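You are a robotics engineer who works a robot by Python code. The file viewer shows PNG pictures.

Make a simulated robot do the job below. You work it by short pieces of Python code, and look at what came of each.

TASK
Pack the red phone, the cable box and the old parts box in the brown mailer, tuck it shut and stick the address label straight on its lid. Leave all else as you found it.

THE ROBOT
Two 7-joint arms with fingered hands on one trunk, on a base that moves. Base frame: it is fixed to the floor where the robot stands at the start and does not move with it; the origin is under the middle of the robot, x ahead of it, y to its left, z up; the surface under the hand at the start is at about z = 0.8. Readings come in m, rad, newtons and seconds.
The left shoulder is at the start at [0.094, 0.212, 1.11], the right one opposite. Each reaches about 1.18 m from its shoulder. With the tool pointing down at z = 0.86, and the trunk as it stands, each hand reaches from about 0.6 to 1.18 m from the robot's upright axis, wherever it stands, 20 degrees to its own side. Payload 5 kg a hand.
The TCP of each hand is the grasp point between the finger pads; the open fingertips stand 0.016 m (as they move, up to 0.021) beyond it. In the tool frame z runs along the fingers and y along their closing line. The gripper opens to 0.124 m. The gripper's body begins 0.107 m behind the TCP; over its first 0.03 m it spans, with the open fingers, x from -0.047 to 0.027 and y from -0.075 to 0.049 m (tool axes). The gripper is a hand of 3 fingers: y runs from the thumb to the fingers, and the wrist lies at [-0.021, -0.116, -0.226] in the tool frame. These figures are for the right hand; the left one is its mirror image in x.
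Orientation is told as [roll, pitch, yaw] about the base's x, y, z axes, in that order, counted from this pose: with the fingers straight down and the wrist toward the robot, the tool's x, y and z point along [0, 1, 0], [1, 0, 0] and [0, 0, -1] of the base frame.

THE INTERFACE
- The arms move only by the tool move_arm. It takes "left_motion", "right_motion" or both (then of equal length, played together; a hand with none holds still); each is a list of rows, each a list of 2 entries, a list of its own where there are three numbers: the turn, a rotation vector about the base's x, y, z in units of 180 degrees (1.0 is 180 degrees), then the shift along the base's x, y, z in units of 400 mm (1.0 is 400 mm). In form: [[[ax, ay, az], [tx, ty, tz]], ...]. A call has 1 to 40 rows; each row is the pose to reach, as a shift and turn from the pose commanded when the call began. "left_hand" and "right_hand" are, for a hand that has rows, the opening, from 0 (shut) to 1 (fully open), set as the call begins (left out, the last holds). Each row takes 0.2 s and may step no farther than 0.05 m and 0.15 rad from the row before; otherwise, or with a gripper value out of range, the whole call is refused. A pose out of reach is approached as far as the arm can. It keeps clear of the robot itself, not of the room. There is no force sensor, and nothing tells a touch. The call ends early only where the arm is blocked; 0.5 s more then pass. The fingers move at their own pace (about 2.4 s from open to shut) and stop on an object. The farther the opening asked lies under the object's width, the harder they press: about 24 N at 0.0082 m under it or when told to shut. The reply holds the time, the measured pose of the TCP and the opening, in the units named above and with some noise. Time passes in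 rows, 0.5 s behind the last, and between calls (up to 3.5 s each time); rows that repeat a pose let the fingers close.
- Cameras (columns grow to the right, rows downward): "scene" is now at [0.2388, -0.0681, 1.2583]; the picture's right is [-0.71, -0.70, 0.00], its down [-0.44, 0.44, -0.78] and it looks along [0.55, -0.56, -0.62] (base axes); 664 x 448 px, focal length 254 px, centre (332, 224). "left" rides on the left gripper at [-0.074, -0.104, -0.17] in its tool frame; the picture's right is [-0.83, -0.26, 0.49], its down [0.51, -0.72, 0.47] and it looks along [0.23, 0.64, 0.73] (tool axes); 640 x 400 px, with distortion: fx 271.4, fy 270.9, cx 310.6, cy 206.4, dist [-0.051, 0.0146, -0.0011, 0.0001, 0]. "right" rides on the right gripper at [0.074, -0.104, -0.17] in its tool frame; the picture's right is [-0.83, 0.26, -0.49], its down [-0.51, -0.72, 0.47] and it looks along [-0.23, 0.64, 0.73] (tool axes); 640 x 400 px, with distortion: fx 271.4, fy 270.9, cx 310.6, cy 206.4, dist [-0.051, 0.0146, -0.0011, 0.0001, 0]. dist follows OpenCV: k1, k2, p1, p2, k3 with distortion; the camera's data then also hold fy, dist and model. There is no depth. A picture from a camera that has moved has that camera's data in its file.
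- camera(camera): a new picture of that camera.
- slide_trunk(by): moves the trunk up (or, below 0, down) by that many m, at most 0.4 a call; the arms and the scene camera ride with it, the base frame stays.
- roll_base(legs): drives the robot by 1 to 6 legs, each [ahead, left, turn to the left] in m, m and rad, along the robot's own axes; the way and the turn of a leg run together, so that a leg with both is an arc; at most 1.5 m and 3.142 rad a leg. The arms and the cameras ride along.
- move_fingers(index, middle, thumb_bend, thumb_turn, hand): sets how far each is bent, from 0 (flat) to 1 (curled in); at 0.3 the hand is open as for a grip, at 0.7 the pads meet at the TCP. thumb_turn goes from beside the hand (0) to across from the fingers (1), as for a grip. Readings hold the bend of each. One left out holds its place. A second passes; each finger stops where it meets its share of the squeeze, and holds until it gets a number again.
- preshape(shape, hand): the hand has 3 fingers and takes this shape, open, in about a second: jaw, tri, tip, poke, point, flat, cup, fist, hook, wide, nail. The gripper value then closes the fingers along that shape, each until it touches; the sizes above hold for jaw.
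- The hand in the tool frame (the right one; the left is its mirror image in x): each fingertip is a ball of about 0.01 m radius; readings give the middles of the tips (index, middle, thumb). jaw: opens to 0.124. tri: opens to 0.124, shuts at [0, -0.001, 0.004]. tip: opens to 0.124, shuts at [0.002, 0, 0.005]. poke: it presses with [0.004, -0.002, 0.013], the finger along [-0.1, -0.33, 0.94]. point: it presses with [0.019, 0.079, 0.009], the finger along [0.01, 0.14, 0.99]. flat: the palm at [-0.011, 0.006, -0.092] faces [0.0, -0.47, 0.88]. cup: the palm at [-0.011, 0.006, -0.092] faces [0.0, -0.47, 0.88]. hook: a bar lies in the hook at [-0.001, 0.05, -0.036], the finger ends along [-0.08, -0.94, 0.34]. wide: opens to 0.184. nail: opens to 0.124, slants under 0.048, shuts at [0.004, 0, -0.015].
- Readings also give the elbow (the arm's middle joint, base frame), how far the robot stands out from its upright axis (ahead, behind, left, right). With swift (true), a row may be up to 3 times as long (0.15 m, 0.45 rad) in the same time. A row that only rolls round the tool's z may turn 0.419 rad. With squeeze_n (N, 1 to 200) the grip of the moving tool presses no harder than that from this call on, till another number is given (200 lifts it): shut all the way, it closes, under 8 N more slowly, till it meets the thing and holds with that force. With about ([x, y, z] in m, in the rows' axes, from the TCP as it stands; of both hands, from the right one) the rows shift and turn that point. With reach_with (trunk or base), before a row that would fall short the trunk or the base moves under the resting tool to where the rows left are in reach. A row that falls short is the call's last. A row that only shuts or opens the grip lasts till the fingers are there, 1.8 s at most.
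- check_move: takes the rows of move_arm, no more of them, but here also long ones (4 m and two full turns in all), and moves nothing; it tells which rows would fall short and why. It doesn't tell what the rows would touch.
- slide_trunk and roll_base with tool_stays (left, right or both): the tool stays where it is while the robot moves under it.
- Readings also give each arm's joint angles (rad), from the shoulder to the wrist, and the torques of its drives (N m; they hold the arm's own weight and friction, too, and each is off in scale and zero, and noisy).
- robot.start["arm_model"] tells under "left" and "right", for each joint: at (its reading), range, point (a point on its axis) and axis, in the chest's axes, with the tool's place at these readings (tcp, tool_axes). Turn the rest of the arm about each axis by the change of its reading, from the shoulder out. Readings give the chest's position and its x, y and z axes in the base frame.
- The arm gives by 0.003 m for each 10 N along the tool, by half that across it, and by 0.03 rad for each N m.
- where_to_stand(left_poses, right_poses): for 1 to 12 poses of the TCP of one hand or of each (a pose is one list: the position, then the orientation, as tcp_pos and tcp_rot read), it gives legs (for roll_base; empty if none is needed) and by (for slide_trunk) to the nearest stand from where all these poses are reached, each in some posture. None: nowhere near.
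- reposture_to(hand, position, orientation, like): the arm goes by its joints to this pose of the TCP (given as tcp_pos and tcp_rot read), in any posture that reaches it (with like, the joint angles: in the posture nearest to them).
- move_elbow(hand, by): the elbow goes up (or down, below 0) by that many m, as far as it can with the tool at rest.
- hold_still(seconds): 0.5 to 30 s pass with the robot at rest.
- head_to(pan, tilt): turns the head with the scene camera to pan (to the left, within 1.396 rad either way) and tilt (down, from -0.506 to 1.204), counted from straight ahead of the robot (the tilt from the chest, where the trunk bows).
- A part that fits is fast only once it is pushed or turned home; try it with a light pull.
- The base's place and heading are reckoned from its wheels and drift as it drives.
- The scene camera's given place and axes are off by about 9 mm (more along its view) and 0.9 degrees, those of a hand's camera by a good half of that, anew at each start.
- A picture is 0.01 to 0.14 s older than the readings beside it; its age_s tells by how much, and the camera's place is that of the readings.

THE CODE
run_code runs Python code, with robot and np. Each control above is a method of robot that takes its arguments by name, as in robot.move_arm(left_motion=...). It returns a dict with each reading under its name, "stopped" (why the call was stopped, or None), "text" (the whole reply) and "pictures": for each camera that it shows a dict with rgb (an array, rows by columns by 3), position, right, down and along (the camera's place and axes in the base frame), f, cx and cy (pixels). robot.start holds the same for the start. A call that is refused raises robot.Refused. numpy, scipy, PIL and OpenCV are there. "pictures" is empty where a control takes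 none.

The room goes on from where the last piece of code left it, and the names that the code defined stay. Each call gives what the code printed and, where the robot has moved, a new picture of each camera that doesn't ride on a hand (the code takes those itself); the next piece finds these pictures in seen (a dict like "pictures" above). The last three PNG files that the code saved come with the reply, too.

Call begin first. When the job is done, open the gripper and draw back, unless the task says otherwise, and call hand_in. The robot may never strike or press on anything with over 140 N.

Request:
begin()

```text
The code runs in /workdir/runs/start0.
time_s: 0.0
left_tcp_pos: [0.7236, -0.0349, 1.027]
left_tcp_rot: [0.0, 0.0, 0.001]
left_gripper_width: 0.1233
left_shape: jaw
left_bend: [0.3, 0.3, 0.3, 0.97]
left_fingertips: [[-0.0101, 0.0718, 0.0042], [0.0161, 0.0718, 0.0052], [-0.0001, -0.0715, 0.0015]]
left_joint angles: [1.887, 0.335, -0.901, 1.944, 0.764, -2.011, 1.107]
left_joint torques: [36.01, 0.41, 14.68, 6.2, -0.52, 1.01, 0.51]
left_elbow: [0.5426, 0.3447, 0.9977]
right_tcp_pos: [0.5047, -0.6788, 1.0662]
right_tcp_rot: [0.0, -0.001, 0.001]
right_gripper_width: 0.1237
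right_shape: jaw
right_bend: [0.3, 0.3, 0.3, 0.97]
right_fingertips: [[0.0094, 0.0716, 0.0045], [-0.0162, 0.0717, 0.0059], [0.0004, -0.0729, 0.0015]]
right_joint angles: [0.782, 2.56, -0.81, 1.887, -0.012, 0.522, 2.196]
right_joint torques: [8.31, 23.21, 7.94, -19.48, 0.5, -0.59, 0.23]
right_elbow: [0.053, -0.4946, 1.491]
trunk travel left (down, up): [-0.3, 0.263]
robot x, y, heading: [0.0003, -0.0016, -0.003]
stands out: [0.819, 0.294, 0.429, 0.769]
chest position: [0.0769, 0.0005, 1.1219]
chest axes: [[0.8194, 0.0, -0.5732], [0.0, 1.0, 0.0], [0.5732, 0.0, 0.8194]]
head pan, tilt: [-0.789, 0.674]
at 0 s; pictures: scene
```

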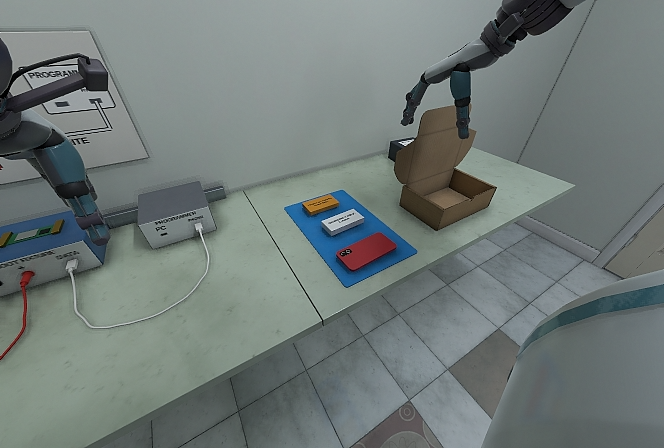

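```python
import numpy as np, cv2, json
from PIL import Image
print({k:(v if k not in('pictures','text') else None) for k,v in robot.start.items()})
def save(p,name,scale=1,crop=None):
    im=p['rgb'] if isinstance(p,dict) else p
    if crop: im=im[crop[1]:crop[3],crop[0]:crop[2]]
    im=Image.fromarray(im.astype(np.uint8))
    if scale!=1: im=im.resize((int(im.width*scale),int(im.height*scale)),Image.LANCZOS)
    im.save(name)
s=robot.start['pictures']['scene']
print({k:v for k,v in s.items() if k!='rgb'})
save(s,'a.png',4,(270,90,530,300))
r=robot.camera(camera='right'); print(r['text']); save(r['pictures']['right'],'b.png',1.5)
r=robot.camera(camera='left'); save(r['pictures']['left'],'c.png',1.5)
print({k:v for k,v in r['pictures']['left'].items() if k!='rgb'})
```

```text
{'stopped': None, 'text': None, 'time_s': 0.0, 'left_tcp_pos': [0.7236, -0.0349, 1.027], 'left_tcp_rot': [0.0, 0.0, 0.001], 'left_gripper_width': 0.1233, 'left_shape': 'jaw', 'left_bend': [0.3, 0.3, 0.3, 0.97], 'left_fingertips': [[-0.0101, 0.0718, 0.0042], [0.0161, 0.0718, 0.0052], [-0.0001, -0.0715, 0.0015]], 'left_joint angles': [1.887, 0.335, -0.901, 1.944, 0.764, -2.011, 1.107], 'left_joint torques': [36.01, 0.41, 14.68, 6.2, -0.52, 1.01, 0.51], 'left_elbow': [0.5426, 0.3447, 0.9977], 'right_tcp_pos': [0.5047, -0.6788, 1.0662], 'right_tcp_rot': [0.0, -0.001, 0.001], 'right_gripper_width': 0.1237, 'right_shape': 'jaw', 'right_bend': [0.3, 0.3, 0.3, 0.97], 'right_fingertips': [[0.0094, 0.0716, 0.0045], [-0.0162, 0.0717, 0.0059], [0.0004, -0.0729, 0.0015]], 'right_joint angles': [0.782, 2.56, -0.81, 1.887, -0.012, 0.522, 2.196], 'right_joint torques': [8.31, 23.21, 7.94, -19.48, 0.5, -0.59, 0.23], 'right_elbow': [0.053, -0.4946, 1.491], 'trunk travel left (down, up)': [-0.3, 0.263], 'robot x, y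, heading': [0.0003, -0.0016, -0.003], 'stands out': [0.819, 0.294, 0.429, 0.769], 'chest position': [0.0769, 0.0005, 1.1219], 'chest axes': [[0.8194, 0.0, -0.5732], [0.0, 1.0, 0.0], [0.5732, 0.0, 0.8194]], 'head pan, tilt': [-0.789, 0.674], 'pictures': None, 'arm_model': {'left': {'at': [1.88618, 0.33545, -0.90042, 1.9443, 0.76515, -2.0101, 1.10584], 'range': [[-1.15192, 2.96706], [-0.40143, 2.56563], [-2.56563, 2.56563], [0.03491, 2.51327], [-2.86234, 2.86234], [-2.00713, 2.00713], [-3.00197, 3.00197]], 'point': [[0.02, 0.1279, 0.0], [0.02, 0.2117, 0.0], [0.1488, 0.259, 0.042], [0.4513, 0.3426, 0.1642], [0.4427, 0.2296, 0.2559], [0.359, -0.0133, 0.4113], [0.4113, -0.0133, 0.3943]], 'axis': [[0.0, -1.0, 0.0], [-0.3102, 0.0, 0.9507], [-0.8977, -0.3292, -0.2929], [0.4375, -0.5867, -0.6815], [0.2787, 0.809, -0.5176], [-0.2767, -0.4485, -0.8499], [-0.9509, 0.0, 0.3095]], 'slides': [False, False, False, False, False, False, False], 'tcp': [0.5831, -0.0347, 0.2929], 'tool_axes': [[-0.0001, 1.0, -0.0001], [0.8195, 0.0001, 0.5731], [0.5731, 0.0, -0.8195]]}, 'right': {'at': [0.78138, 2.56005, -0.80966, 1.8867, -0.01204, 0.52168, 2.1958], 'range': [[-1.15192, 2.96706], [-0.40143, 2.56563], [-2.56563, 2.56563], [0.03491, 2.51327], [-2.86234, 2.86234], [-2.00713, 2.00713], [-3.00197, 3.00197]], 'point': [[0.02, -0.128, 0.0], [0.02, -0.2117, 0.0], [-0.0645, -0.2906, 0.0851], [-0.2339, -0.4963, 0.2911], [-0.1161, -0.5789, 0.3149], [0.1585, -0.7004, 0.3176], [0.2108, -0.7004, 0.3005]], 'axis': [[0.0, -1.0, 0.0], [-0.71, 0.0, -0.7042], [-0.5884, -0.5494, 0.5932], [0.2472, 0.5763, 0.7789], [0.9146, -0.4044, 0.0089], [0.251, 0.5848, 0.7714], [0.9509, -0.0002, -0.3094]], 'slides': [False, False, False, False, False, False, False], 'tcp': [0.3827, -0.679, 0.1992], 'tool_axes': [[0.0003, 1.0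, 0.0003], [0.8194, -0.0004, 0.5733], [0.5733, 0.0001, -0.8194]]}}}
{'position': array([ 0.2388, -0.0681,  1.2583]), 'right': array([-0.7102, -0.704 ,  0.    ]), 'down': array([-0.4393,  0.4431, -0.7815]), 'along': array([ 0.5502, -0.555 , -0.6239]), 'f': 253.7, 'cx': 332.0, 'cy': 224.0, 'age_s': 0.137}
taken
{'position': array([ 0.6197, -0.108 ,  1.1993]), 'right': array([-0.2624, -0.8302, -0.4918]), 'down': array([-0.7204,  0.5076, -0.4726]), 'along': array([ 0.642 ,  0.2303, -0.7314]), 'f': 271.4, 'cx': 310.6, 'cy': 206.4, 'fy': 270.9, 'dist': array([-0.051 ,  0.0146, -0.0011,  0.0001,  0.    ]), 'model': 'radial', 'age_s': 0.118}
at 0 s; pictures: a.png, b.png, c.png
```

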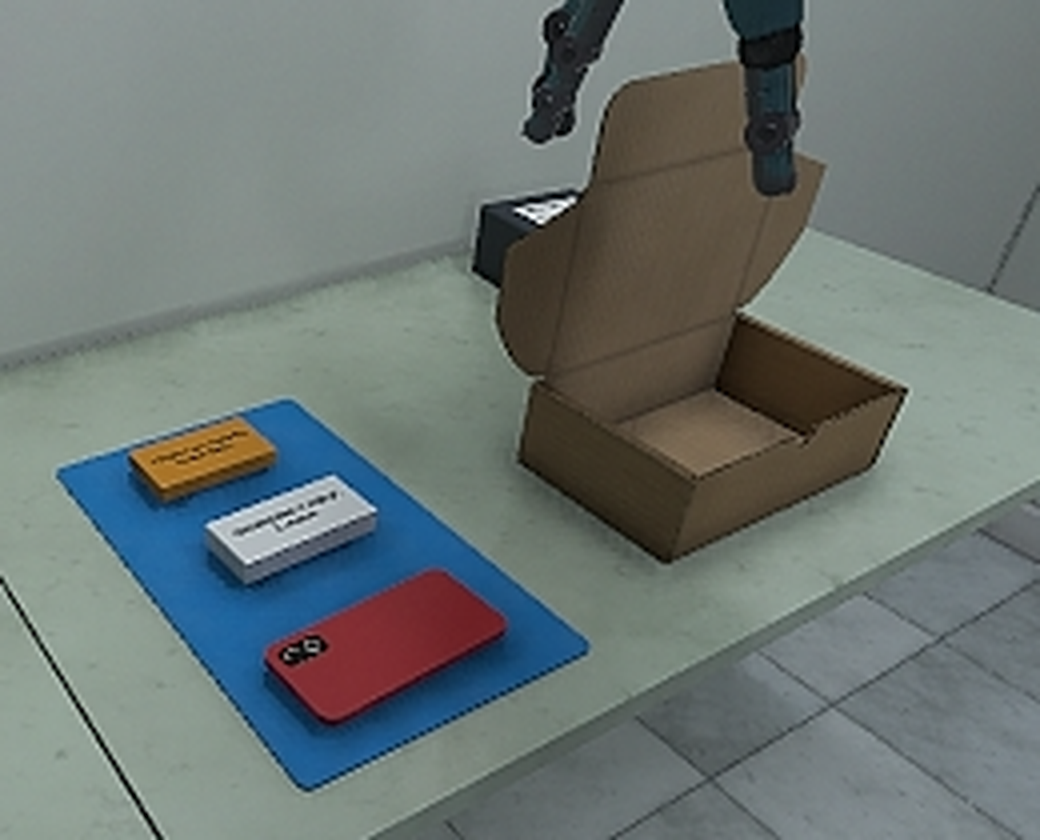

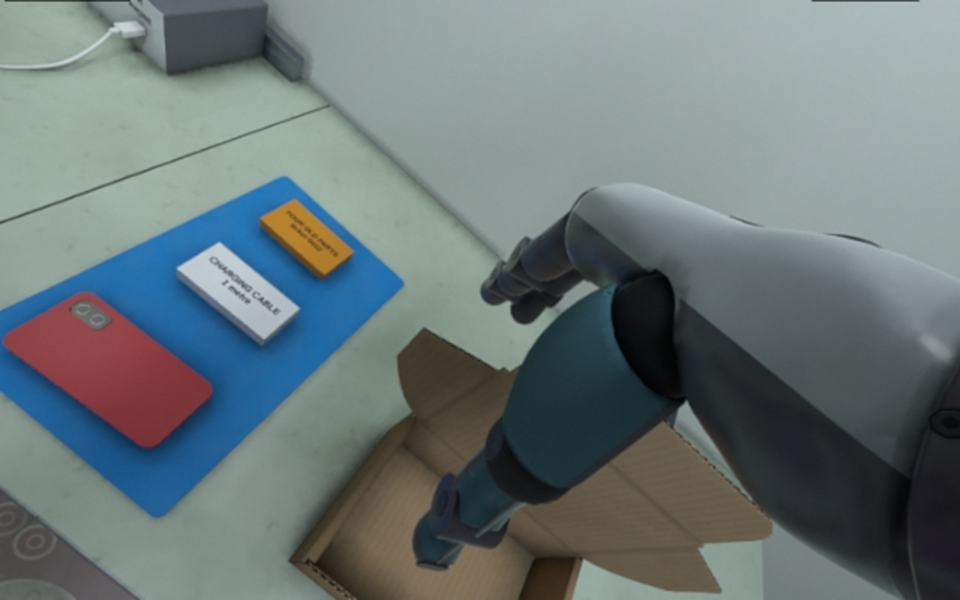

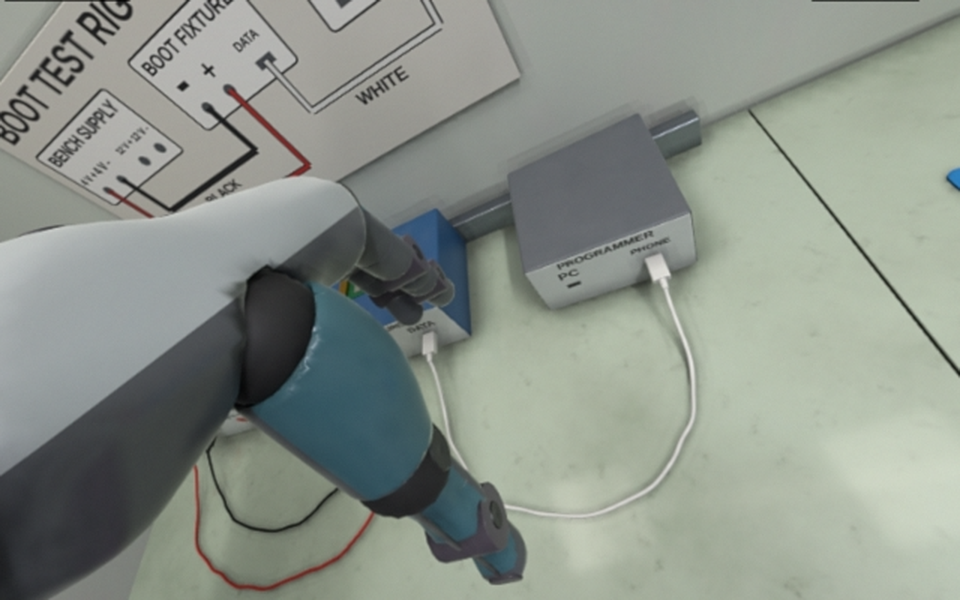

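```python
from scipy.spatial.transform import Rotation as Rot
def ray(p,u,v):
    if 'dist' in p:
        K=np.array([[p['f'],0,p['cx']],[0,p['fy'],p['cy']],[0,0,1.]])
        x,y=cv2.undistortPoints(np.array([[[u,v]]],float),K,np.array(p['dist'],float))[0,0]
    else:
        x=(u-p['cx'])/p['f']; y=(v-p['cy'])/p['f']
    d=np.array(p['along'])+x*np.array(p['right'])+y*np.array(p['down'])
    return np.array(p['position']),d/np.linalg.norm(d)
def onz(p,u,v,z=0.8):
    o,d=ray(p,u,v); return o+d*(z-o[2])/d[2]
def proj(p,X):
    X=np.atleast_2d(np.array(X,float))-p['position']
    c=np.stack([X@p['right'],X@p['down'],X@p['along']],1)
    x=c[:,0]/c[:,2]; y=c[:,1]/c[:,2]
    if 'dist' in p:
        k1,k2,p1,p2,k3=p['dist']; r2=x*x+y*y; k=1+k1*r2+k2*r2**2+k3*r2**3
        x,y=x*k+2*p1*x*y+p2*(r2+2*x*x), y*k+p1*(r2+2*y*y)+2*p2*x*y
        return np.stack([p['f']*x+p['cx'],p['fy']*y+p['cy']],1)
    return np.stack([p['f']*x+p['cx'],p['f']*y+p['cy']],1)
def tri(*obs):
    A=np.zeros((3,3));b=np.zeros(3);rs=[]
    for p,u,v in obs:
        o,d=ray(p,u,v);M=np.eye(3)-np.outer(d,d);A+=M;b+=M@o;rs.append((o,M))
    X=np.linalg.solve(A,b)
    return X,[round(float(np.linalg.norm(M@(X-o))),4) for o,M in rs]
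np.set_printoptions(precision=4,suppress=True,linewidth=150)
R0=robot.camera(camera='right')['pictures']['right']
S0=s
def sc(u,v): return (S0,270+u/4,90+v/4)
def rc(u,v): return (R0,u/1.5,v/1.5)
print('mat corners')
print(tri(sc(57,470),rc(285,177)))
print(tri(sc(290,398),rc(404,284)))
print(tri(sc(592,648),rc(160,519)))
print(tri(sc(697,478),rc(291,560)))
print(tri(sc(540,380),rc(412,416)))
for n,uv in dict(edge1=(323,323),edge2=(575,185),edge3=(90,445),wall=(243,190),wall2=(470,147)).items(): print(n,onz(S0,*uv))
for n,uv in dict(a=(519,461),b=(668,562),c=(872,466),dk=(473,270),phone=(385,645),cable=(292,520),parts=(203,455)).items(): print(n,onz(*sc(*uv)))
```

```text
mat corners
(array([ 0.8202, -0.4347,  0.7942]), [0.0028, 0.0028])
(array([ 0.7642, -0.6473,  0.7949]), [0.0039, 0.0039])
(array([ 0.4151, -0.5593,  0.7892]), [0.004, 0.004])
(array([ 0.4173, -0.6606,  0.8726]), [0.0048, 0.0048])
(array([ 0.563 , -0.707 ,  0.8693]), [0.0042, 0.0042])
edge1 [ 0.4381 -0.2443  0.8   ]
edge2 [ 0.1819 -1.2484  0.8   ]
edge3 [0.5356 0.1084 0.8   ]
wall [ 0.9964 -0.3924  0.8   ]
wall2 [ 0.591  -1.3391  0.8   ]
a [ 0.5569 -0.6961  0.8   ]
b [ 0.4132 -0.6624  0.8   ]
c [ 0.3544 -0.887   0.8   ]
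dk [ 0.7943 -0.9728  0.8   ]
phone [ 0.5024 -0.4582  0.8   ]
cable [ 0.6332 -0.5121  0.8   ]
parts [ 0.7422 -0.5245  0.8   ]
at 0 s; pictures: none, as the robot has not moved
```

```python
r=robot.head_to(pan=-1.39,tilt=0.7); print(r['text']); 
p=robot.camera(camera='scene')['pictures']['scene']; save(p,'a.png',1.5)
r=robot.head_to(pan=0.6,tilt=0.5)
p=robot.camera(camera='scene')['pictures']['scene']; save(p,'b.png',1.5)
r=robot.head_to(pan=-0.9,tilt=0.3)
```

```text
time_s: 1.4
left_tcp_pos: [0.7235, -0.0349, 1.027]
left_tcp_rot: [0.0, 0.0, 0.001]
left_gripper_width: 0.1233
left_shape: jaw
left_bend: [0.3, 0.3, 0.3, 0.97]
left_fingertips: [[-0.0101, 0.0718, 0.0042], [0.0161, 0.0718, 0.0052], [-0.0001, -0.0715, 0.0015]]
left_joint angles: [1.887, 0.335, -0.901, 1.944, 0.764, -2.011, 1.107]
left_joint torques: [34.64, 0.69, 15.09, 5.8, -0.79, 0.92, 0.27]
left_elbow: [0.5426, 0.3447, 0.9977]
right_tcp_pos: [0.5047, -0.6788, 1.0662]
right_tcp_rot: [0.0, -0.001, 0.001]
right_gripper_width: 0.1241
right_shape: jaw
right_bend: [0.3, 0.3, 0.3, 0.97]
right_fingertips: [[0.0094, 0.0716, 0.0045], [-0.0162, 0.0717, 0.0059], [0.0004, -0.0729, 0.0015]]
right_joint angles: [0.782, 2.56, -0.81, 1.887, -0.012, 0.522, 2.196]
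right_joint torques: [7.78, 23.73, 8.21, -19.06, 0.48, -0.66, 0.19]
right_elbow: [0.053, -0.4946, 1.491]
trunk travel left (down, up): [-0.3, 0.263]
robot x, y, heading: [0.0003, -0.0016, -0.003]
stands out: [0.819, 0.294, 0.429, 0.769]
chest position: [0.0769, 0.0005, 1.1219]
chest axes: [[0.8195, 0.0, -0.5731], [0.0, 1.0, 0.0], [0.5731, 0.0, 0.8195]]
head pan, tilt: [-1.388, 0.698]
at 6 s; pictures: scene, a.png, b.png
```

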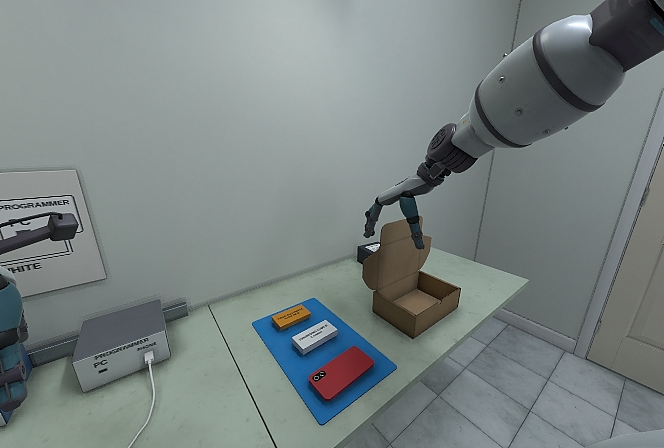

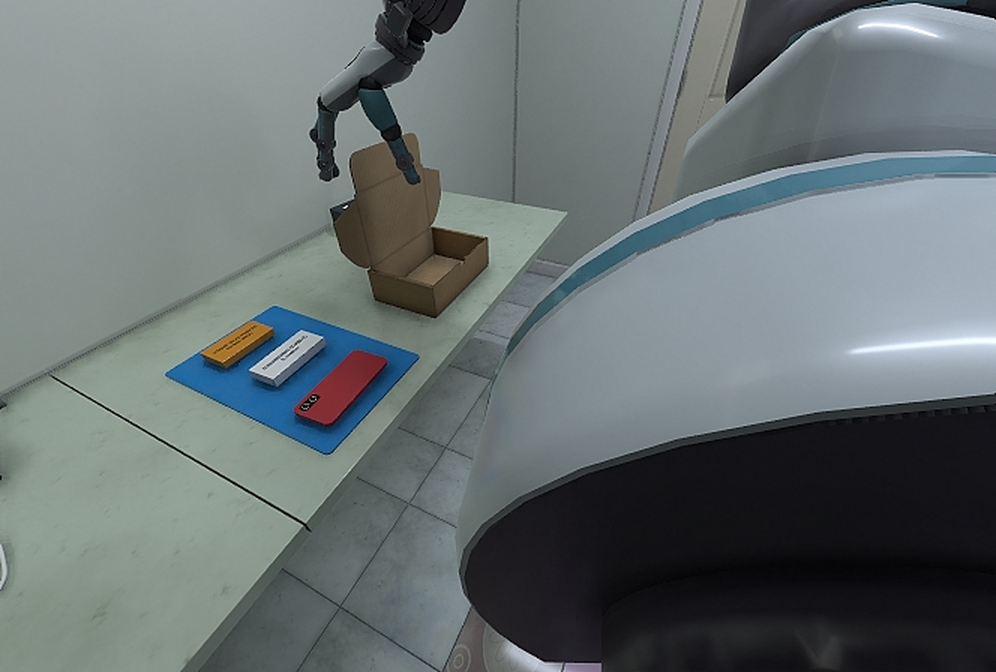

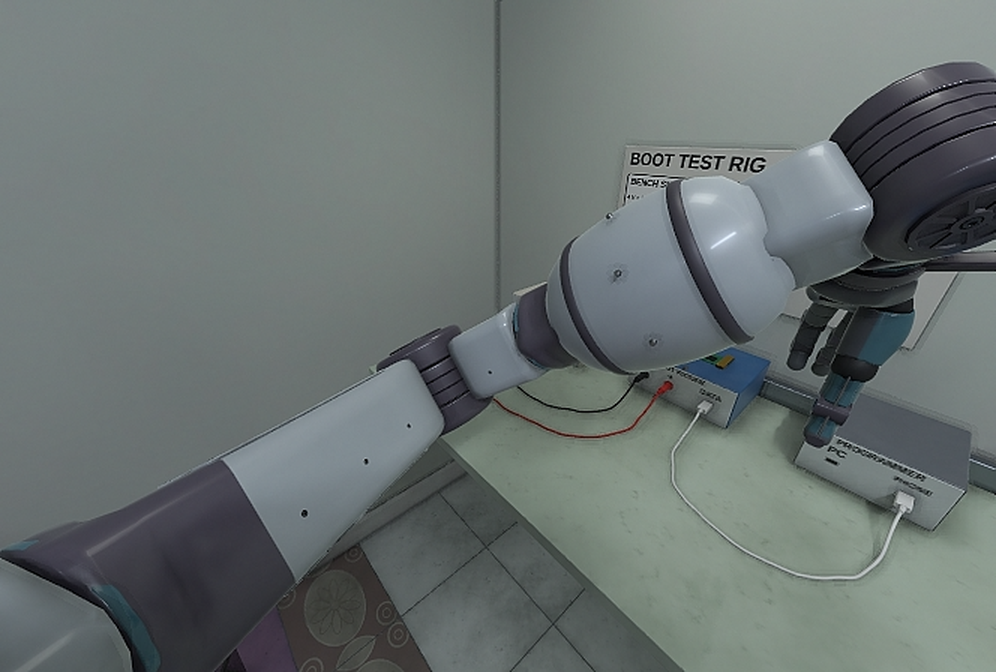

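```python
S1=seen['scene']
print('wall floor', onz(S1,586,357,0), onz(S1,500,320,0), onz(S1,660,393,0))
print('table corner',onz(S1,529,280,0.795))
RB=np.array([[0,1,0],[1,0,0],[0,0,-1.]]).T
def rpy2R(rpy): return Rot.from_euler('xyz',rpy).as_matrix()@RB
def R2rpy(R): return Rot.from_matrix(R@RB.T).as_euler('xyz')
last=r
CMD={}
def sync(r,hands=('left','right')):
    for h in hands: CMD[h]=(np.array(r[h+'_tcp_pos'],float),rpy2R(r[h+'_tcp_rot']))
sync(r)
def mkrows(h,wps,step=0.04,rstep=0.12,counts=None):
    p0,Rc=CMD[h]; rows=[]; pp,Rp=p0,Rc; cs=[]
    for i,(p,R) in enumerate(wps):
        p=np.array(p,float)
        if R is None: R=Rp
        rv=Rot.from_matrix(R@Rp.T).as_rotvec()
        n=max(1,int(np.ceil(max(np.linalg.norm(p-pp)/step,np.linalg.norm(rv)/rstep)-1e-9)))
        if counts: n=counts[i]
        cs.append(n)
        for k in range(1,n+1):
            pk=pp+(p-pp)*k/n; Rk=Rot.from_rotvec(rv*k/n).as_matrix()@Rp
            rows.append((pk,Rk))
        pp,Rp=p,R
    return rows,cs
def rel(h,rows):
    p0,Rc=CMD[h]
    return [[(Rot.from_matrix(R@Rc.T).as_rotvec()/np.pi).tolist(),((p-p0)/0.4).tolist()] for p,R in rows]
def plan(left,right,step,rstep):
    W={h:w for h,w in (('left',left),('right',right)) if w is not None}
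    for h in W:
        if isinstance(W[h],tuple): W[h]=[W[h]]
    cs=None
    if len(W)==2:
        assert len(W['left'])==len(W['right'])
        cs=[max(a,b) for a,b in zip(mkrows('left',W['left'],step,rstep)[1],mkrows('right',W['right'],step,rstep)[1])]
    return {h:mkrows(h,W[h],step,rstep,cs)[0] for h in W}
def brief(r,hands=('left','right')):
    for h in hands:
        print(h,'pos',np.array(r[h+'_tcp_pos']),'rot',np.array(r[h+'_tcp_rot']),'w',r[h+'_gripper_width'],'err',np.array(r[h+'_tcp_pos'])-CMD[h][0],'j',r[h+'_joint angles'])
    print('t',r['time_s'],'stopped',r['stopped'])
def mv(left=None,right=None,lh=None,rh=None,step=0.04,rstep=0.12,hold=0,quiet=False,**kw):
    global last
    rows=plan(left,right,step,rstep)
    for h in rows: rows[h]+= [rows[h][-1]]*hold
    n=len(next(iter(rows.values())))
    for i in range(0,n,40):
        a={h+'_motion':rel(h,rows[h][i:i+40]) for h in rows}
        if i==0:
            if lh is not None: a['left_hand']=lh
            if rh is not None: a['right_hand']=rh
        r=robot.move_arm(**a,**kw); last=r
        for h in rows: CMD[h]=rows[h][min(i+39,n-1)]
        bad=r['stopped'] is not None
        if bad:
            print('STOPPED',r['stopped']); brief(r,rows.keys()); sync(r,rows.keys()); return r
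    extra=[l for l in r['text'].split('\n') if not l.startswith(('time_s','left_','right_','trunk travel','robot x','stands out','chest ','head pan'))]
    if extra: print(extra)
    if not quiet: brief(r,rows.keys())
    return r
def chk(left=None,right=None,step=0.3,rstep=0.8):
    rows=plan(left,right,step,rstep)
    r=robot.check_move(**{h+'_motion':rel(h,rows[h]) for h in rows}); print(r['text']); return r
def cam(c): return robot.camera(camera=c)['pictures'][c]
chk(right=[([0.48,-0.66,1.22],None),([0.62,-0.35,1.22],None)])
chk(left=[([0.66,0.25,1.15],None)])
```

```text
wall floor [-0.2328 -2.1122  0.    ] [ 0.2443 -2.1941  0.    ] [-0.5187 -2.023   0.    ]
table corner [ 0.1807 -1.2477  0.795 ]
right hand would fall short: row 2, 3 (row 2: joint 2, 7 at its end (1 is at the shoulder); short by 0.012 m and 0.017 rad; another posture of the arm reaches the last pose; with reach_with the robot looks for a place from which the rows are in reach)
right fingertips at the last pose, as now bent (base frame): [[0.692, -0.341, 1.215], [0.693, -0.366, 1.214], [0.549, -0.35, 1.217]]
every row is in reach
left fingertips at the last pose, as now bent (base frame): [[0.731, 0.241, 1.147], [0.732, 0.266, 1.146], [0.588, 0.25, 1.149]]
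at 6 s; pictures: scene
```

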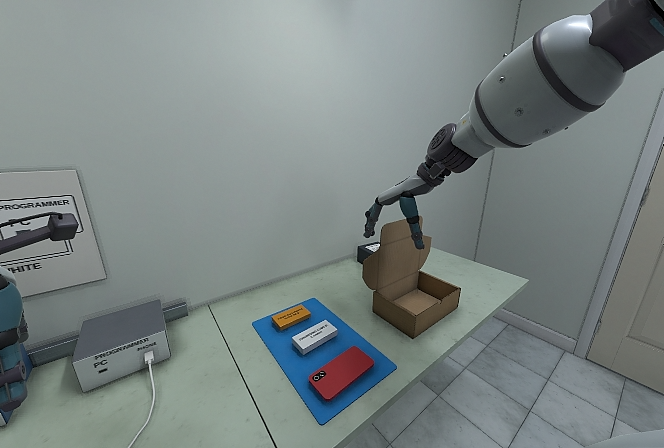

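```python
r=robot.slide_trunk(by=0.16); print(r['text']); sync(r)
```

```text
time_s: 8.2
left_tcp_pos: [0.7238, -0.0349, 1.1865]
left_tcp_rot: [-0.002, 0.002, 0.001]
left_gripper_width: 0.1233
left_shape: jaw
left_bend: [0.3, 0.3, 0.3, 0.97]
left_fingertips: [[-0.0101, 0.0718, 0.0042], [0.0161, 0.0718, 0.0052], [-0.0001, -0.0715, 0.0015]]
left_joint angles: [1.67, 0.288, -0.838, 1.869, 0.688, -2.007, 1.007]
left_joint torques: [36.98, 0.14, 13.19, 8.44, -0.35, 1.09, 0.27]
left_elbow: [0.5125, 0.3183, 1.1379]
right_tcp_pos: [0.5065, -0.6792, 1.2245]
right_tcp_rot: [0.0, -0.001, 0.003]
right_gripper_width: 0.1241
right_shape: jaw
right_bend: [0.3, 0.3, 0.3, 0.97]
right_fingertips: [[0.0094, 0.0716, 0.0045], [-0.0162, 0.0717, 0.0059], [0.0004, -0.0729, 0.0015]]
right_joint angles: [0.529, 2.557, -0.761, 1.841, 0.037, 0.522, 2.187]
right_joint torques: [10.84, 23.3, 7.09, -19.89, 0.46, -0.51, 0.22]
right_elbow: [0.0501, -0.4983, 1.6506]
trunk travel left (down, up): [-0.46, 0.103]
robot x, y, heading: [0.0004, -0.0016, -0.003]
stands out: [0.82, 0.26, 0.408, 0.77]
chest position: [0.0474, 0.0002, 1.2758]
chest axes: [[0.9083, 0.0001, -0.4183], [-0.0001, 1.0, 0.0002], [0.4183, -0.0002, 0.9083]]
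head pan, tilt: [-0.901, 0.302]
at 8 s; pictures: scene
```

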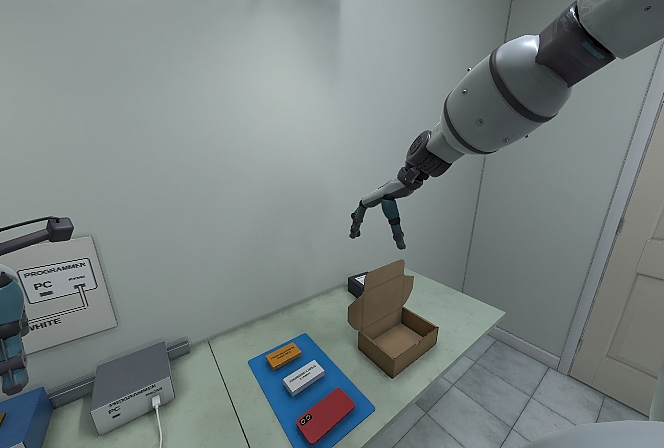

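```python
S2=seen['scene']
print(tri((S0,425,111),(S2,368,274)))
mv(left=([0.70,0.25,1.19],None))
r=robot.roll_base(legs=[[-0.08,0,0],[0,0,-0.252],[0,-0.60,0]]); print(r['text']); sync(r)
r=robot.head_to(pan=0,tilt=0.35)
```

```text
(array([ 0.5422, -0.704 ,  1.0845]), [0.002, 0.002])
["left joints allow a turn about the tool's z of: [3.665, -2.443]"]
left pos [0.6995 0.2505 1.1888] rot [-0.002 -0.002  0.001] w 0.1233 err [-0.0005  0.0005 -0.0012] j [1.733, 0.974, -0.895, 2.04, 1.098, -1.656, 0.878]
t 10.5 stopped None
time_s: 17.9
left_tcp_pos: [0.5095, -0.5125, 1.1909]
left_tcp_rot: [-0.003, -0.002, -0.25]
left_gripper_width: 0.1233
left_shape: jaw
left_bend: [0.3, 0.3, 0.3, 0.97]
left_fingertips: [[-0.0101, 0.0718, 0.0042], [0.0161, 0.0718, 0.0052], [-0.0001, -0.0715, 0.0015]]
left_joint angles: [1.735, 0.974, -0.895, 2.04, 1.098, -1.658, 0.878]
left_joint torques: [28.19, 7.16, 16.65, 2.8, -0.25, 1.25, 0.32]
left_elbow: [0.2569, -0.0949, 1.2143]
right_tcp_pos: [0.0922, -1.3648, 1.2259]
right_tcp_rot: [-0.002, -0.002, -0.248]
right_gripper_width: 0.1242
right_shape: jaw
right_bend: [0.3, 0.3, 0.3, 0.97]
right_fingertips: [[0.0094, 0.0716, 0.0045], [-0.0162, 0.0717, 0.0059], [0.0004, -0.0729, 0.0015]]
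right_joint angles: [0.529, 2.557, -0.761, 1.841, 0.037, 0.522, 2.187]
right_joint torques: [9.96, 23.87, 7.16, -19.82, 0.47, -0.62, 0.26]
right_elbow: [-0.3009, -1.0786, 1.6538]
trunk travel left (down, up): [-0.46, 0.103]
robot x, y, heading: [-0.2302, -0.5789, -0.255]
stands out: [0.796, 0.26, 0.686, 0.768]
chest position: [-0.1865, -0.5931, 1.2773]
chest axes: [[0.881, -0.2243, -0.4166], [0.2464, 0.9692, -0.0006], [0.4038, -0.1021, 0.9091]]
head pan, tilt: [-0.901, 0.3]
at 20 s; pictures: scene
```

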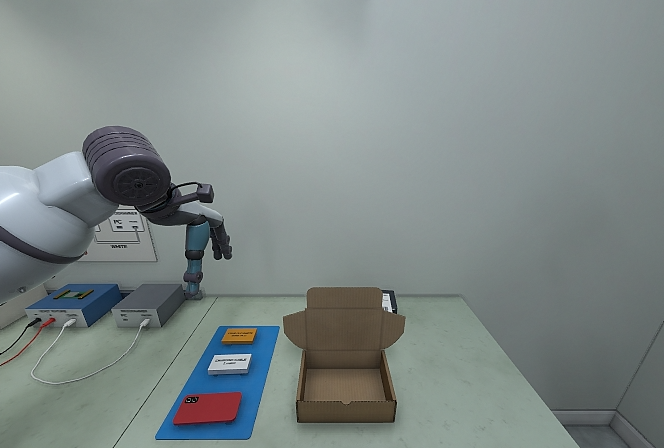

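```python
TH=-0.255; WO=np.array([-0.2302,-0.5789,0]); WR=Rot.from_euler('z',TH).as_matrix()
def toW(p): return WR.T@(np.array(p,float)-WO)
def toB(p): return WR@np.array(p,float)+WO
def picW(p):
    q=dict(p); q['position']=toW(p['position'])
    for k in('right','down','along'): q[k]=WR.T@np.array(p[k])
    return q
def cam(c): return picW(robot.camera(camera=c)['pictures'][c])
def pose(r,h): return toW(r[h+'_tcp_pos']),WR.T@rpy2R(r[h+'_tcp_rot'])
def sync(r,hands=('left','right')):
    for h in hands: CMD[h]=pose(r,h)
def rel(h,rows):
    p0,Rc=CMD[h]
    return [[(WR@Rot.from_matrix(R@Rc.T).as_rotvec()/np.pi).tolist(),(WR@(p-p0)/0.4).tolist()] for p,R in rows]
def brief(r,hands=('left','right')):
    for h in hands:
        p,R=pose(r,h)
        print(h,'pos',p,'rpy',np.degrees(R2rpy(R)).round(1),'w',r[h+'_gripper_width'],'err',p-CMD[h][0],'rerr',np.degrees(Rot.from_matrix(R@CMD[h][1].T).as_rotvec()).round(1),'j',r[h+'_joint angles'],'elb',toW(r[h+'_elbow']))
    print('t',r['time_s'],'stopped',r['stopped'])
def RD(r=0,p=0,y=0): return rpy2R(np.radians([r,p,y]))
r=robot.head_to(pan=0,tilt=0.7); last=r; sync(r); brief(r)
S3=cam('scene'); print({k:v for k,v in S3.items() if k!='rgb'})
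save(S3,'a.png',4,(150,160,440,350))
L3=cam('left'); save(L3,'b.png',1.5)
R3=cam('right'); save(R3,'c.png',1.5)
```

```text
left pos [0.6987 0.2516 1.1912] rpy [-0.1 -0.1  0.3] w 0.1233 err [0. 0. 0.] rerr [0. 0. 0.] j [1.735, 0.974, -0.895, 2.04, 1.098, -1.658, 0.878] elb [0.3503 0.5895 1.2135]
right pos [ 0.5103 -0.6788  1.225 ] rpy [ 0.  -0.1  0.4] w 0.1242 err [0. 0. 0.] rerr [0. 0. 0.] j [0.529, 2.557, -0.761, 1.841, 0.037, 0.522, 2.187] elb [ 0.0576 -0.5014  1.6538]
t 20.8 stopped None
{'position': array([ 0.2189, -0.0028,  1.4259]), 'right': array([ 0.0051, -0.9999,  0.    ]), 'down': array([-0.6447, -0.0033, -0.7644]), 'along': array([ 0.7643,  0.0039, -0.6448]), 'f': 253.7, 'cx': 332.0, 'cy': 224.0, 'age_s': 0.116}
at 21 s; pictures: scene, a.png, b.png, c.png
```

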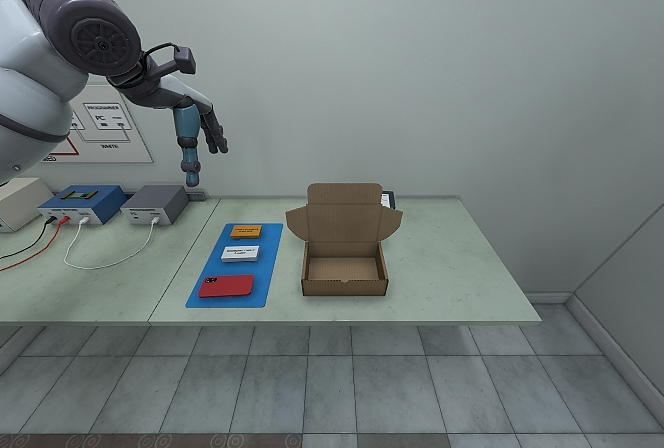

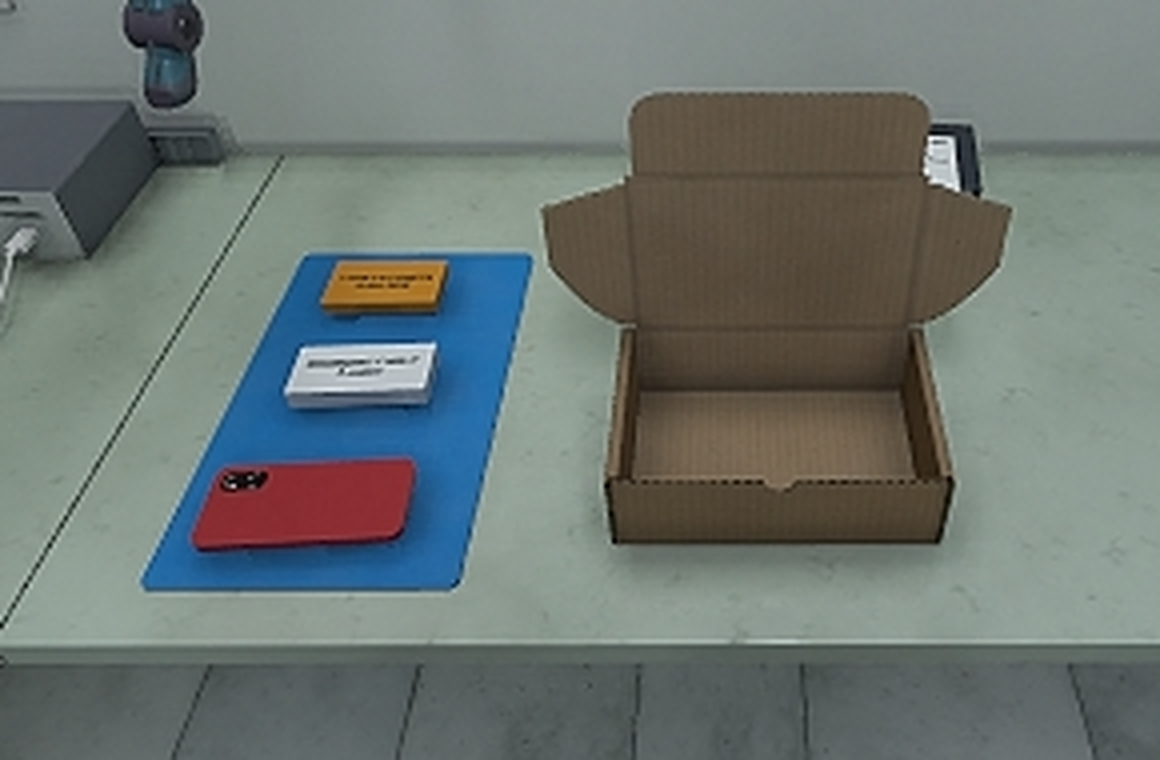

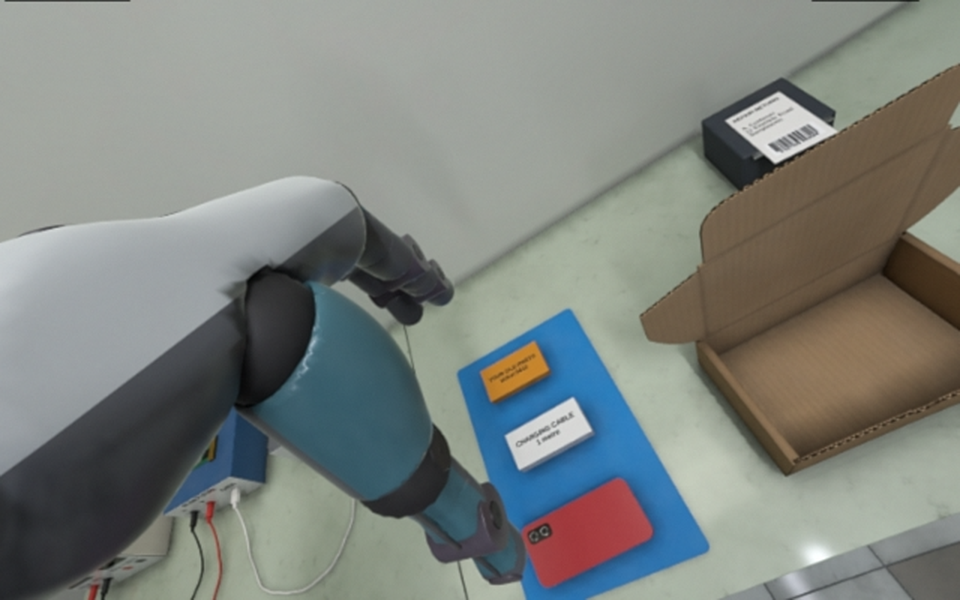

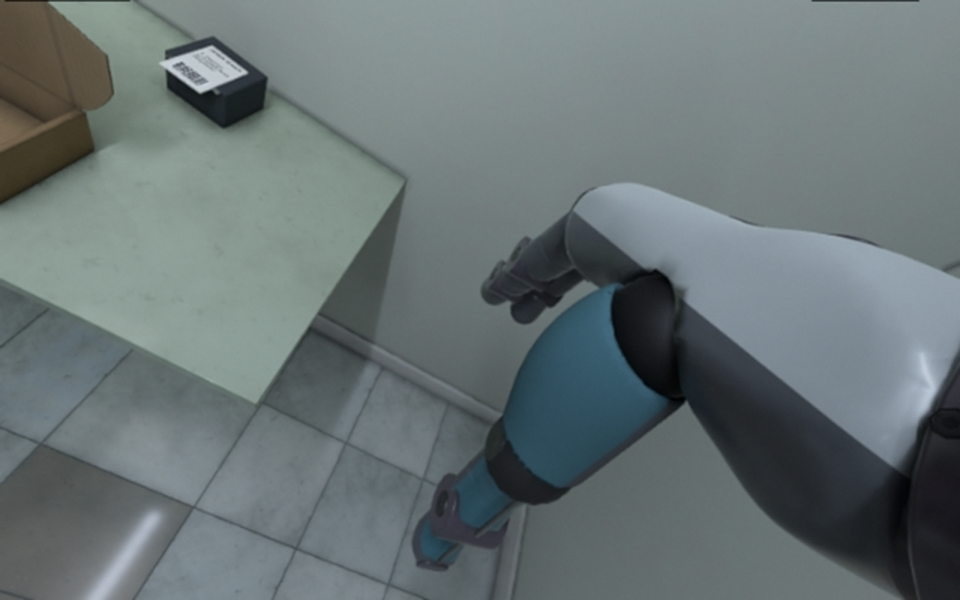

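```python
from scipy.optimize import least_squares
AM=robot.start['arm_model']
def chest(r):
    return toW(r['chest position']), WR.T@np.array(r['chest axes']).T
def fk(h,q,ch=None,full=False):
    m=AM[h]; R=np.eye(3); t=np.zeros(3); pts=[]
    for i in range(7):
        a=np.array(m['axis'][i]); a=a/np.linalg.norm(a); p=np.array(m['point'][i])
        pts.append(R@p+t)
        Ri=Rot.from_rotvec(a*(q[i]-m['at'][i])).as_matrix()
        t=R@(p-Ri@p)+t; R=R@Ri
    P=R@np.array(m['tcp'])+t; RR=R@np.array(m['tool_axes']).T
    c,C=ch if ch else chest(last)
    if full: return C@P+c, C@RR, np.array([C@x+c for x in pts])
    return C@P+c, C@RR
for h in('left','right'):
    P,R,pts=fk(h,last[h+'_joint angles'],full=True); print(P,np.degrees(R2rpy(R)),'\n',pts)
def ik(h,P,R,q0,ch=None,w=0.02,marg=0.05):
    rg=np.array(AM[h]['range']); lo=rg[:,0]+marg; hi=rg[:,1]-marg
    q0=np.clip(q0,lo+1e-4,hi-1e-4)
    def f(q,w):
        p,Rr=fk(h,q,ch); return np.r_[(p-P)*5,Rot.from_matrix(Rr@R.T).as_rotvec(),w*(q-q0)]
    s=least_squares(f,q0,bounds=(lo,hi),args=(w,),max_nfev=60)
    s=least_squares(f,s.x,bounds=(lo,hi),args=(w*0.1,),max_nfev=30)
    return s.x,np.linalg.norm(s.fun[:3])/5,np.linalg.norm(s.fun[3:6])
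def iks(h,P,R,n=12,ch=None,seed=0):
    rg=np.array(AM[h]['range']); rng=np.random.default_rng(seed); out=[]
    for i in range(n):
        q,e,er=ik(h,np.array(P),R,rng.uniform(rg[:,0],rg[:,1])*0.7+0.15*rg.sum(1),ch)
        if e<0.002 and er<0.01:
            m=np.min(np.minimum(q-rg[:,0],rg[:,1]-q)); out.append((m,q,fk(h,q,ch,True)[2][3]))
    out.sort(key=lambda x:-x[0])
    for m,q,e in out: print(round(m,2),q.round(2),'elb',e.round(2))
    return out
iks('right',[0.70,-0.30,1.15],RD())
save(L3,'a.png',4,(400,20,640,330))
save(R3,'b.png',5,(0,0,200,150))
```

```text
[0.6995 0.2514 1.1915] [-0.0994 -0.0431  0.4259] 
 [[0.0648 0.1239 1.269 ]
 [0.0643 0.2077 1.269 ]
 [0.1413 0.3269 1.2478]
 [0.3497 0.5893 1.2141]
 [0.445  0.5012 1.2805]
 [0.5834 0.2723 1.4169]
 [0.6165 0.2725 1.373 ]]
[ 0.5104 -0.6807  1.227 ] [-0.0062 -0.1133  0.3436] 
 [[ 0.0663 -0.132   1.269 ]
 [ 0.0668 -0.2157  1.269 ]
 [ 0.0553 -0.295   1.3881]
 [ 0.0561 -0.5005  1.6549]
 [ 0.1675 -0.5819  1.6076]
 [ 0.3943 -0.7028  1.4523]
 [ 0.4274 -0.7026  1.4083]]
0.46 [ 2.24  1.17 -1.62  2.05  1.22 -1.28  0.94] elb [ 0.28 -0.64  1.32]
0.46 [ 2.11  1.17 -1.46  2.05 -1.94  1.33 -2.22] elb [ 0.29 -0.64  1.3 ]
0.45 [ 1.63  1.08 -0.87  2.05 -2.06  1.55 -2.32] elb [ 0.31 -0.62  1.2 ]
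0.39 [ 1.53  1.03 -0.73  2.05  1.04 -1.62  0.78] elb [ 0.32 -0.61  1.17]
0.13 [ 1.28  0.77 -0.33  2.05 -2.3   1.88 -2.55] elb [ 0.36 -0.54  1.06]
0.05 [ 1.25  0.67 -0.24  2.05  0.76 -1.96  0.51] elb [ 0.37 -0.51  1.04]
0.05 [ 0.03  2.52  0.2   2.05  1.56 -0.48  1.13] elb [ 0.25 -0.49  1.62]
0.05 [ 1.25  0.67 -0.24  2.05  0.76 -1.96  0.51] elb [ 0.37 -0.51  1.04]
0.05 [ 0.03  2.52  0.2   2.05 -1.59  0.48 -2.02] elb [ 0.25 -0.49  1.62]
at 21 s; pictures: a.png, b.png
```

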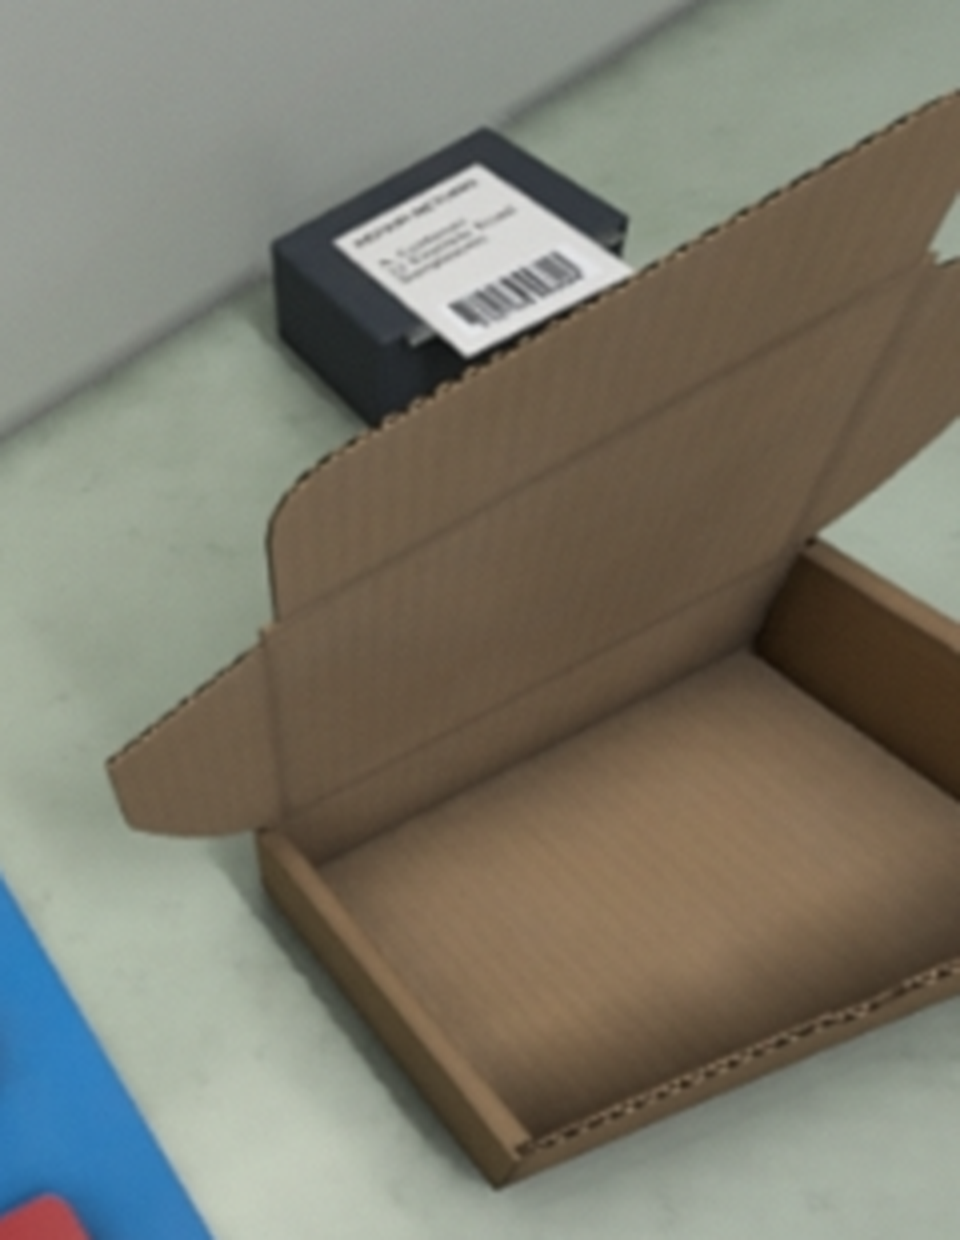

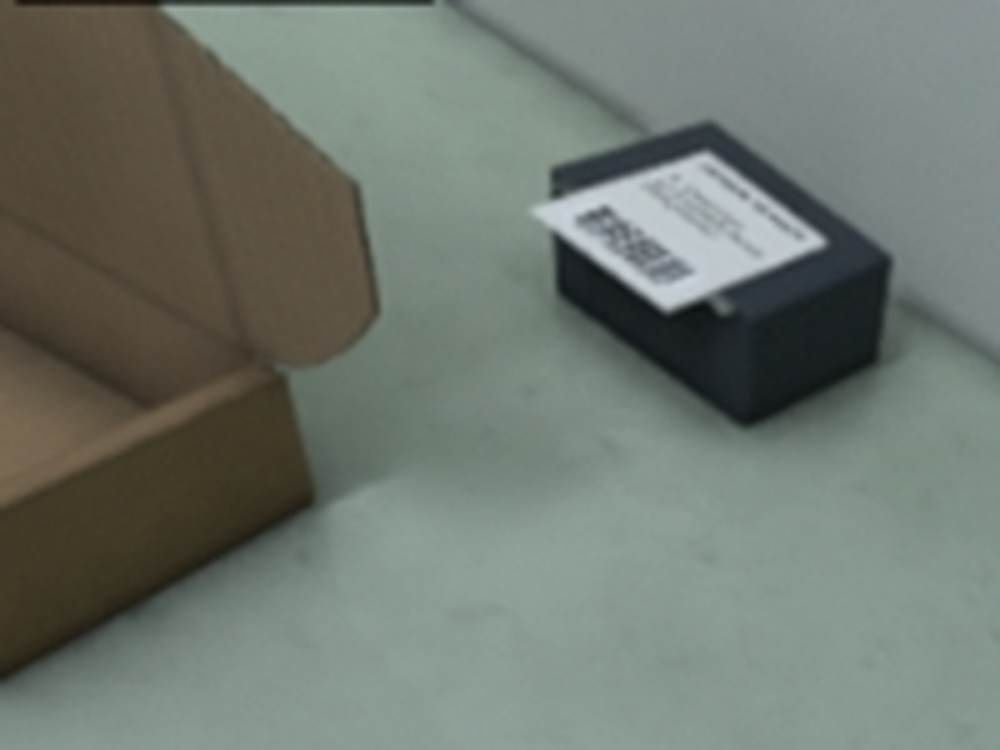

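```python
def repost(h,P,R,like=None):
    global last
    a=dict(hand=h,position=toB(P).tolist(),orientation=R2rpy(WR@R).tolist())
    if like is not None: a['like']=[float(x) for x in like]
    r=robot.reposture_to(**a); last=r; CMD[h]=(np.array(P,float),R); brief(r,[h]); 
    if r['stopped']: sync(r,[h])
    return r
q,e,er=ik('right',np.array([0.66,-0.48,1.2]),RD(),np.array([1.73,1.1,-1.0,2.05,1.1,-1.5,0.85])); print(q,e,er)
repost('right',[0.66,-0.48,1.2],RD(),q)
mv(right=([0.74,-0.34,1.08],RD()))
R4=cam('right'); save(R4,'a.png',2)
```

```text
[ 1.7355  1.4154 -0.9281  1.9461  1.3536 -1.3768  0.5137] 2.61512411619317e-07 3.082225721040843e-06
right pos [ 0.6604 -0.4799  1.1996] rpy [ 0.2 -0.1  0.1] w 0.1242 err [ 0.0004  0.0001 -0.0004] rerr [ 0.2 -0.1  0.1] j [1.674, 1.407, -0.857, 1.943, 1.349, -1.388, 0.51] elb [ 0.1766 -0.6831  1.2561]
t 25.7 stopped None
["right joints allow a turn about the tool's z of: [2.269, -3.491]"]
right pos [ 0.7406 -0.3396  1.0803] rpy [ 0.2  0.  -0.1] w 0.1242 err [0.0006 0.0004 0.0003] rerr [ 0.2 -0.  -0.1] j [1.606, 1.124, -0.99, 1.946, 1.049, -1.356, 0.759] elb [ 0.2906 -0.6345  1.1941]
t 27.4 stopped None
at 27 s; pictures: scene, a.png
```

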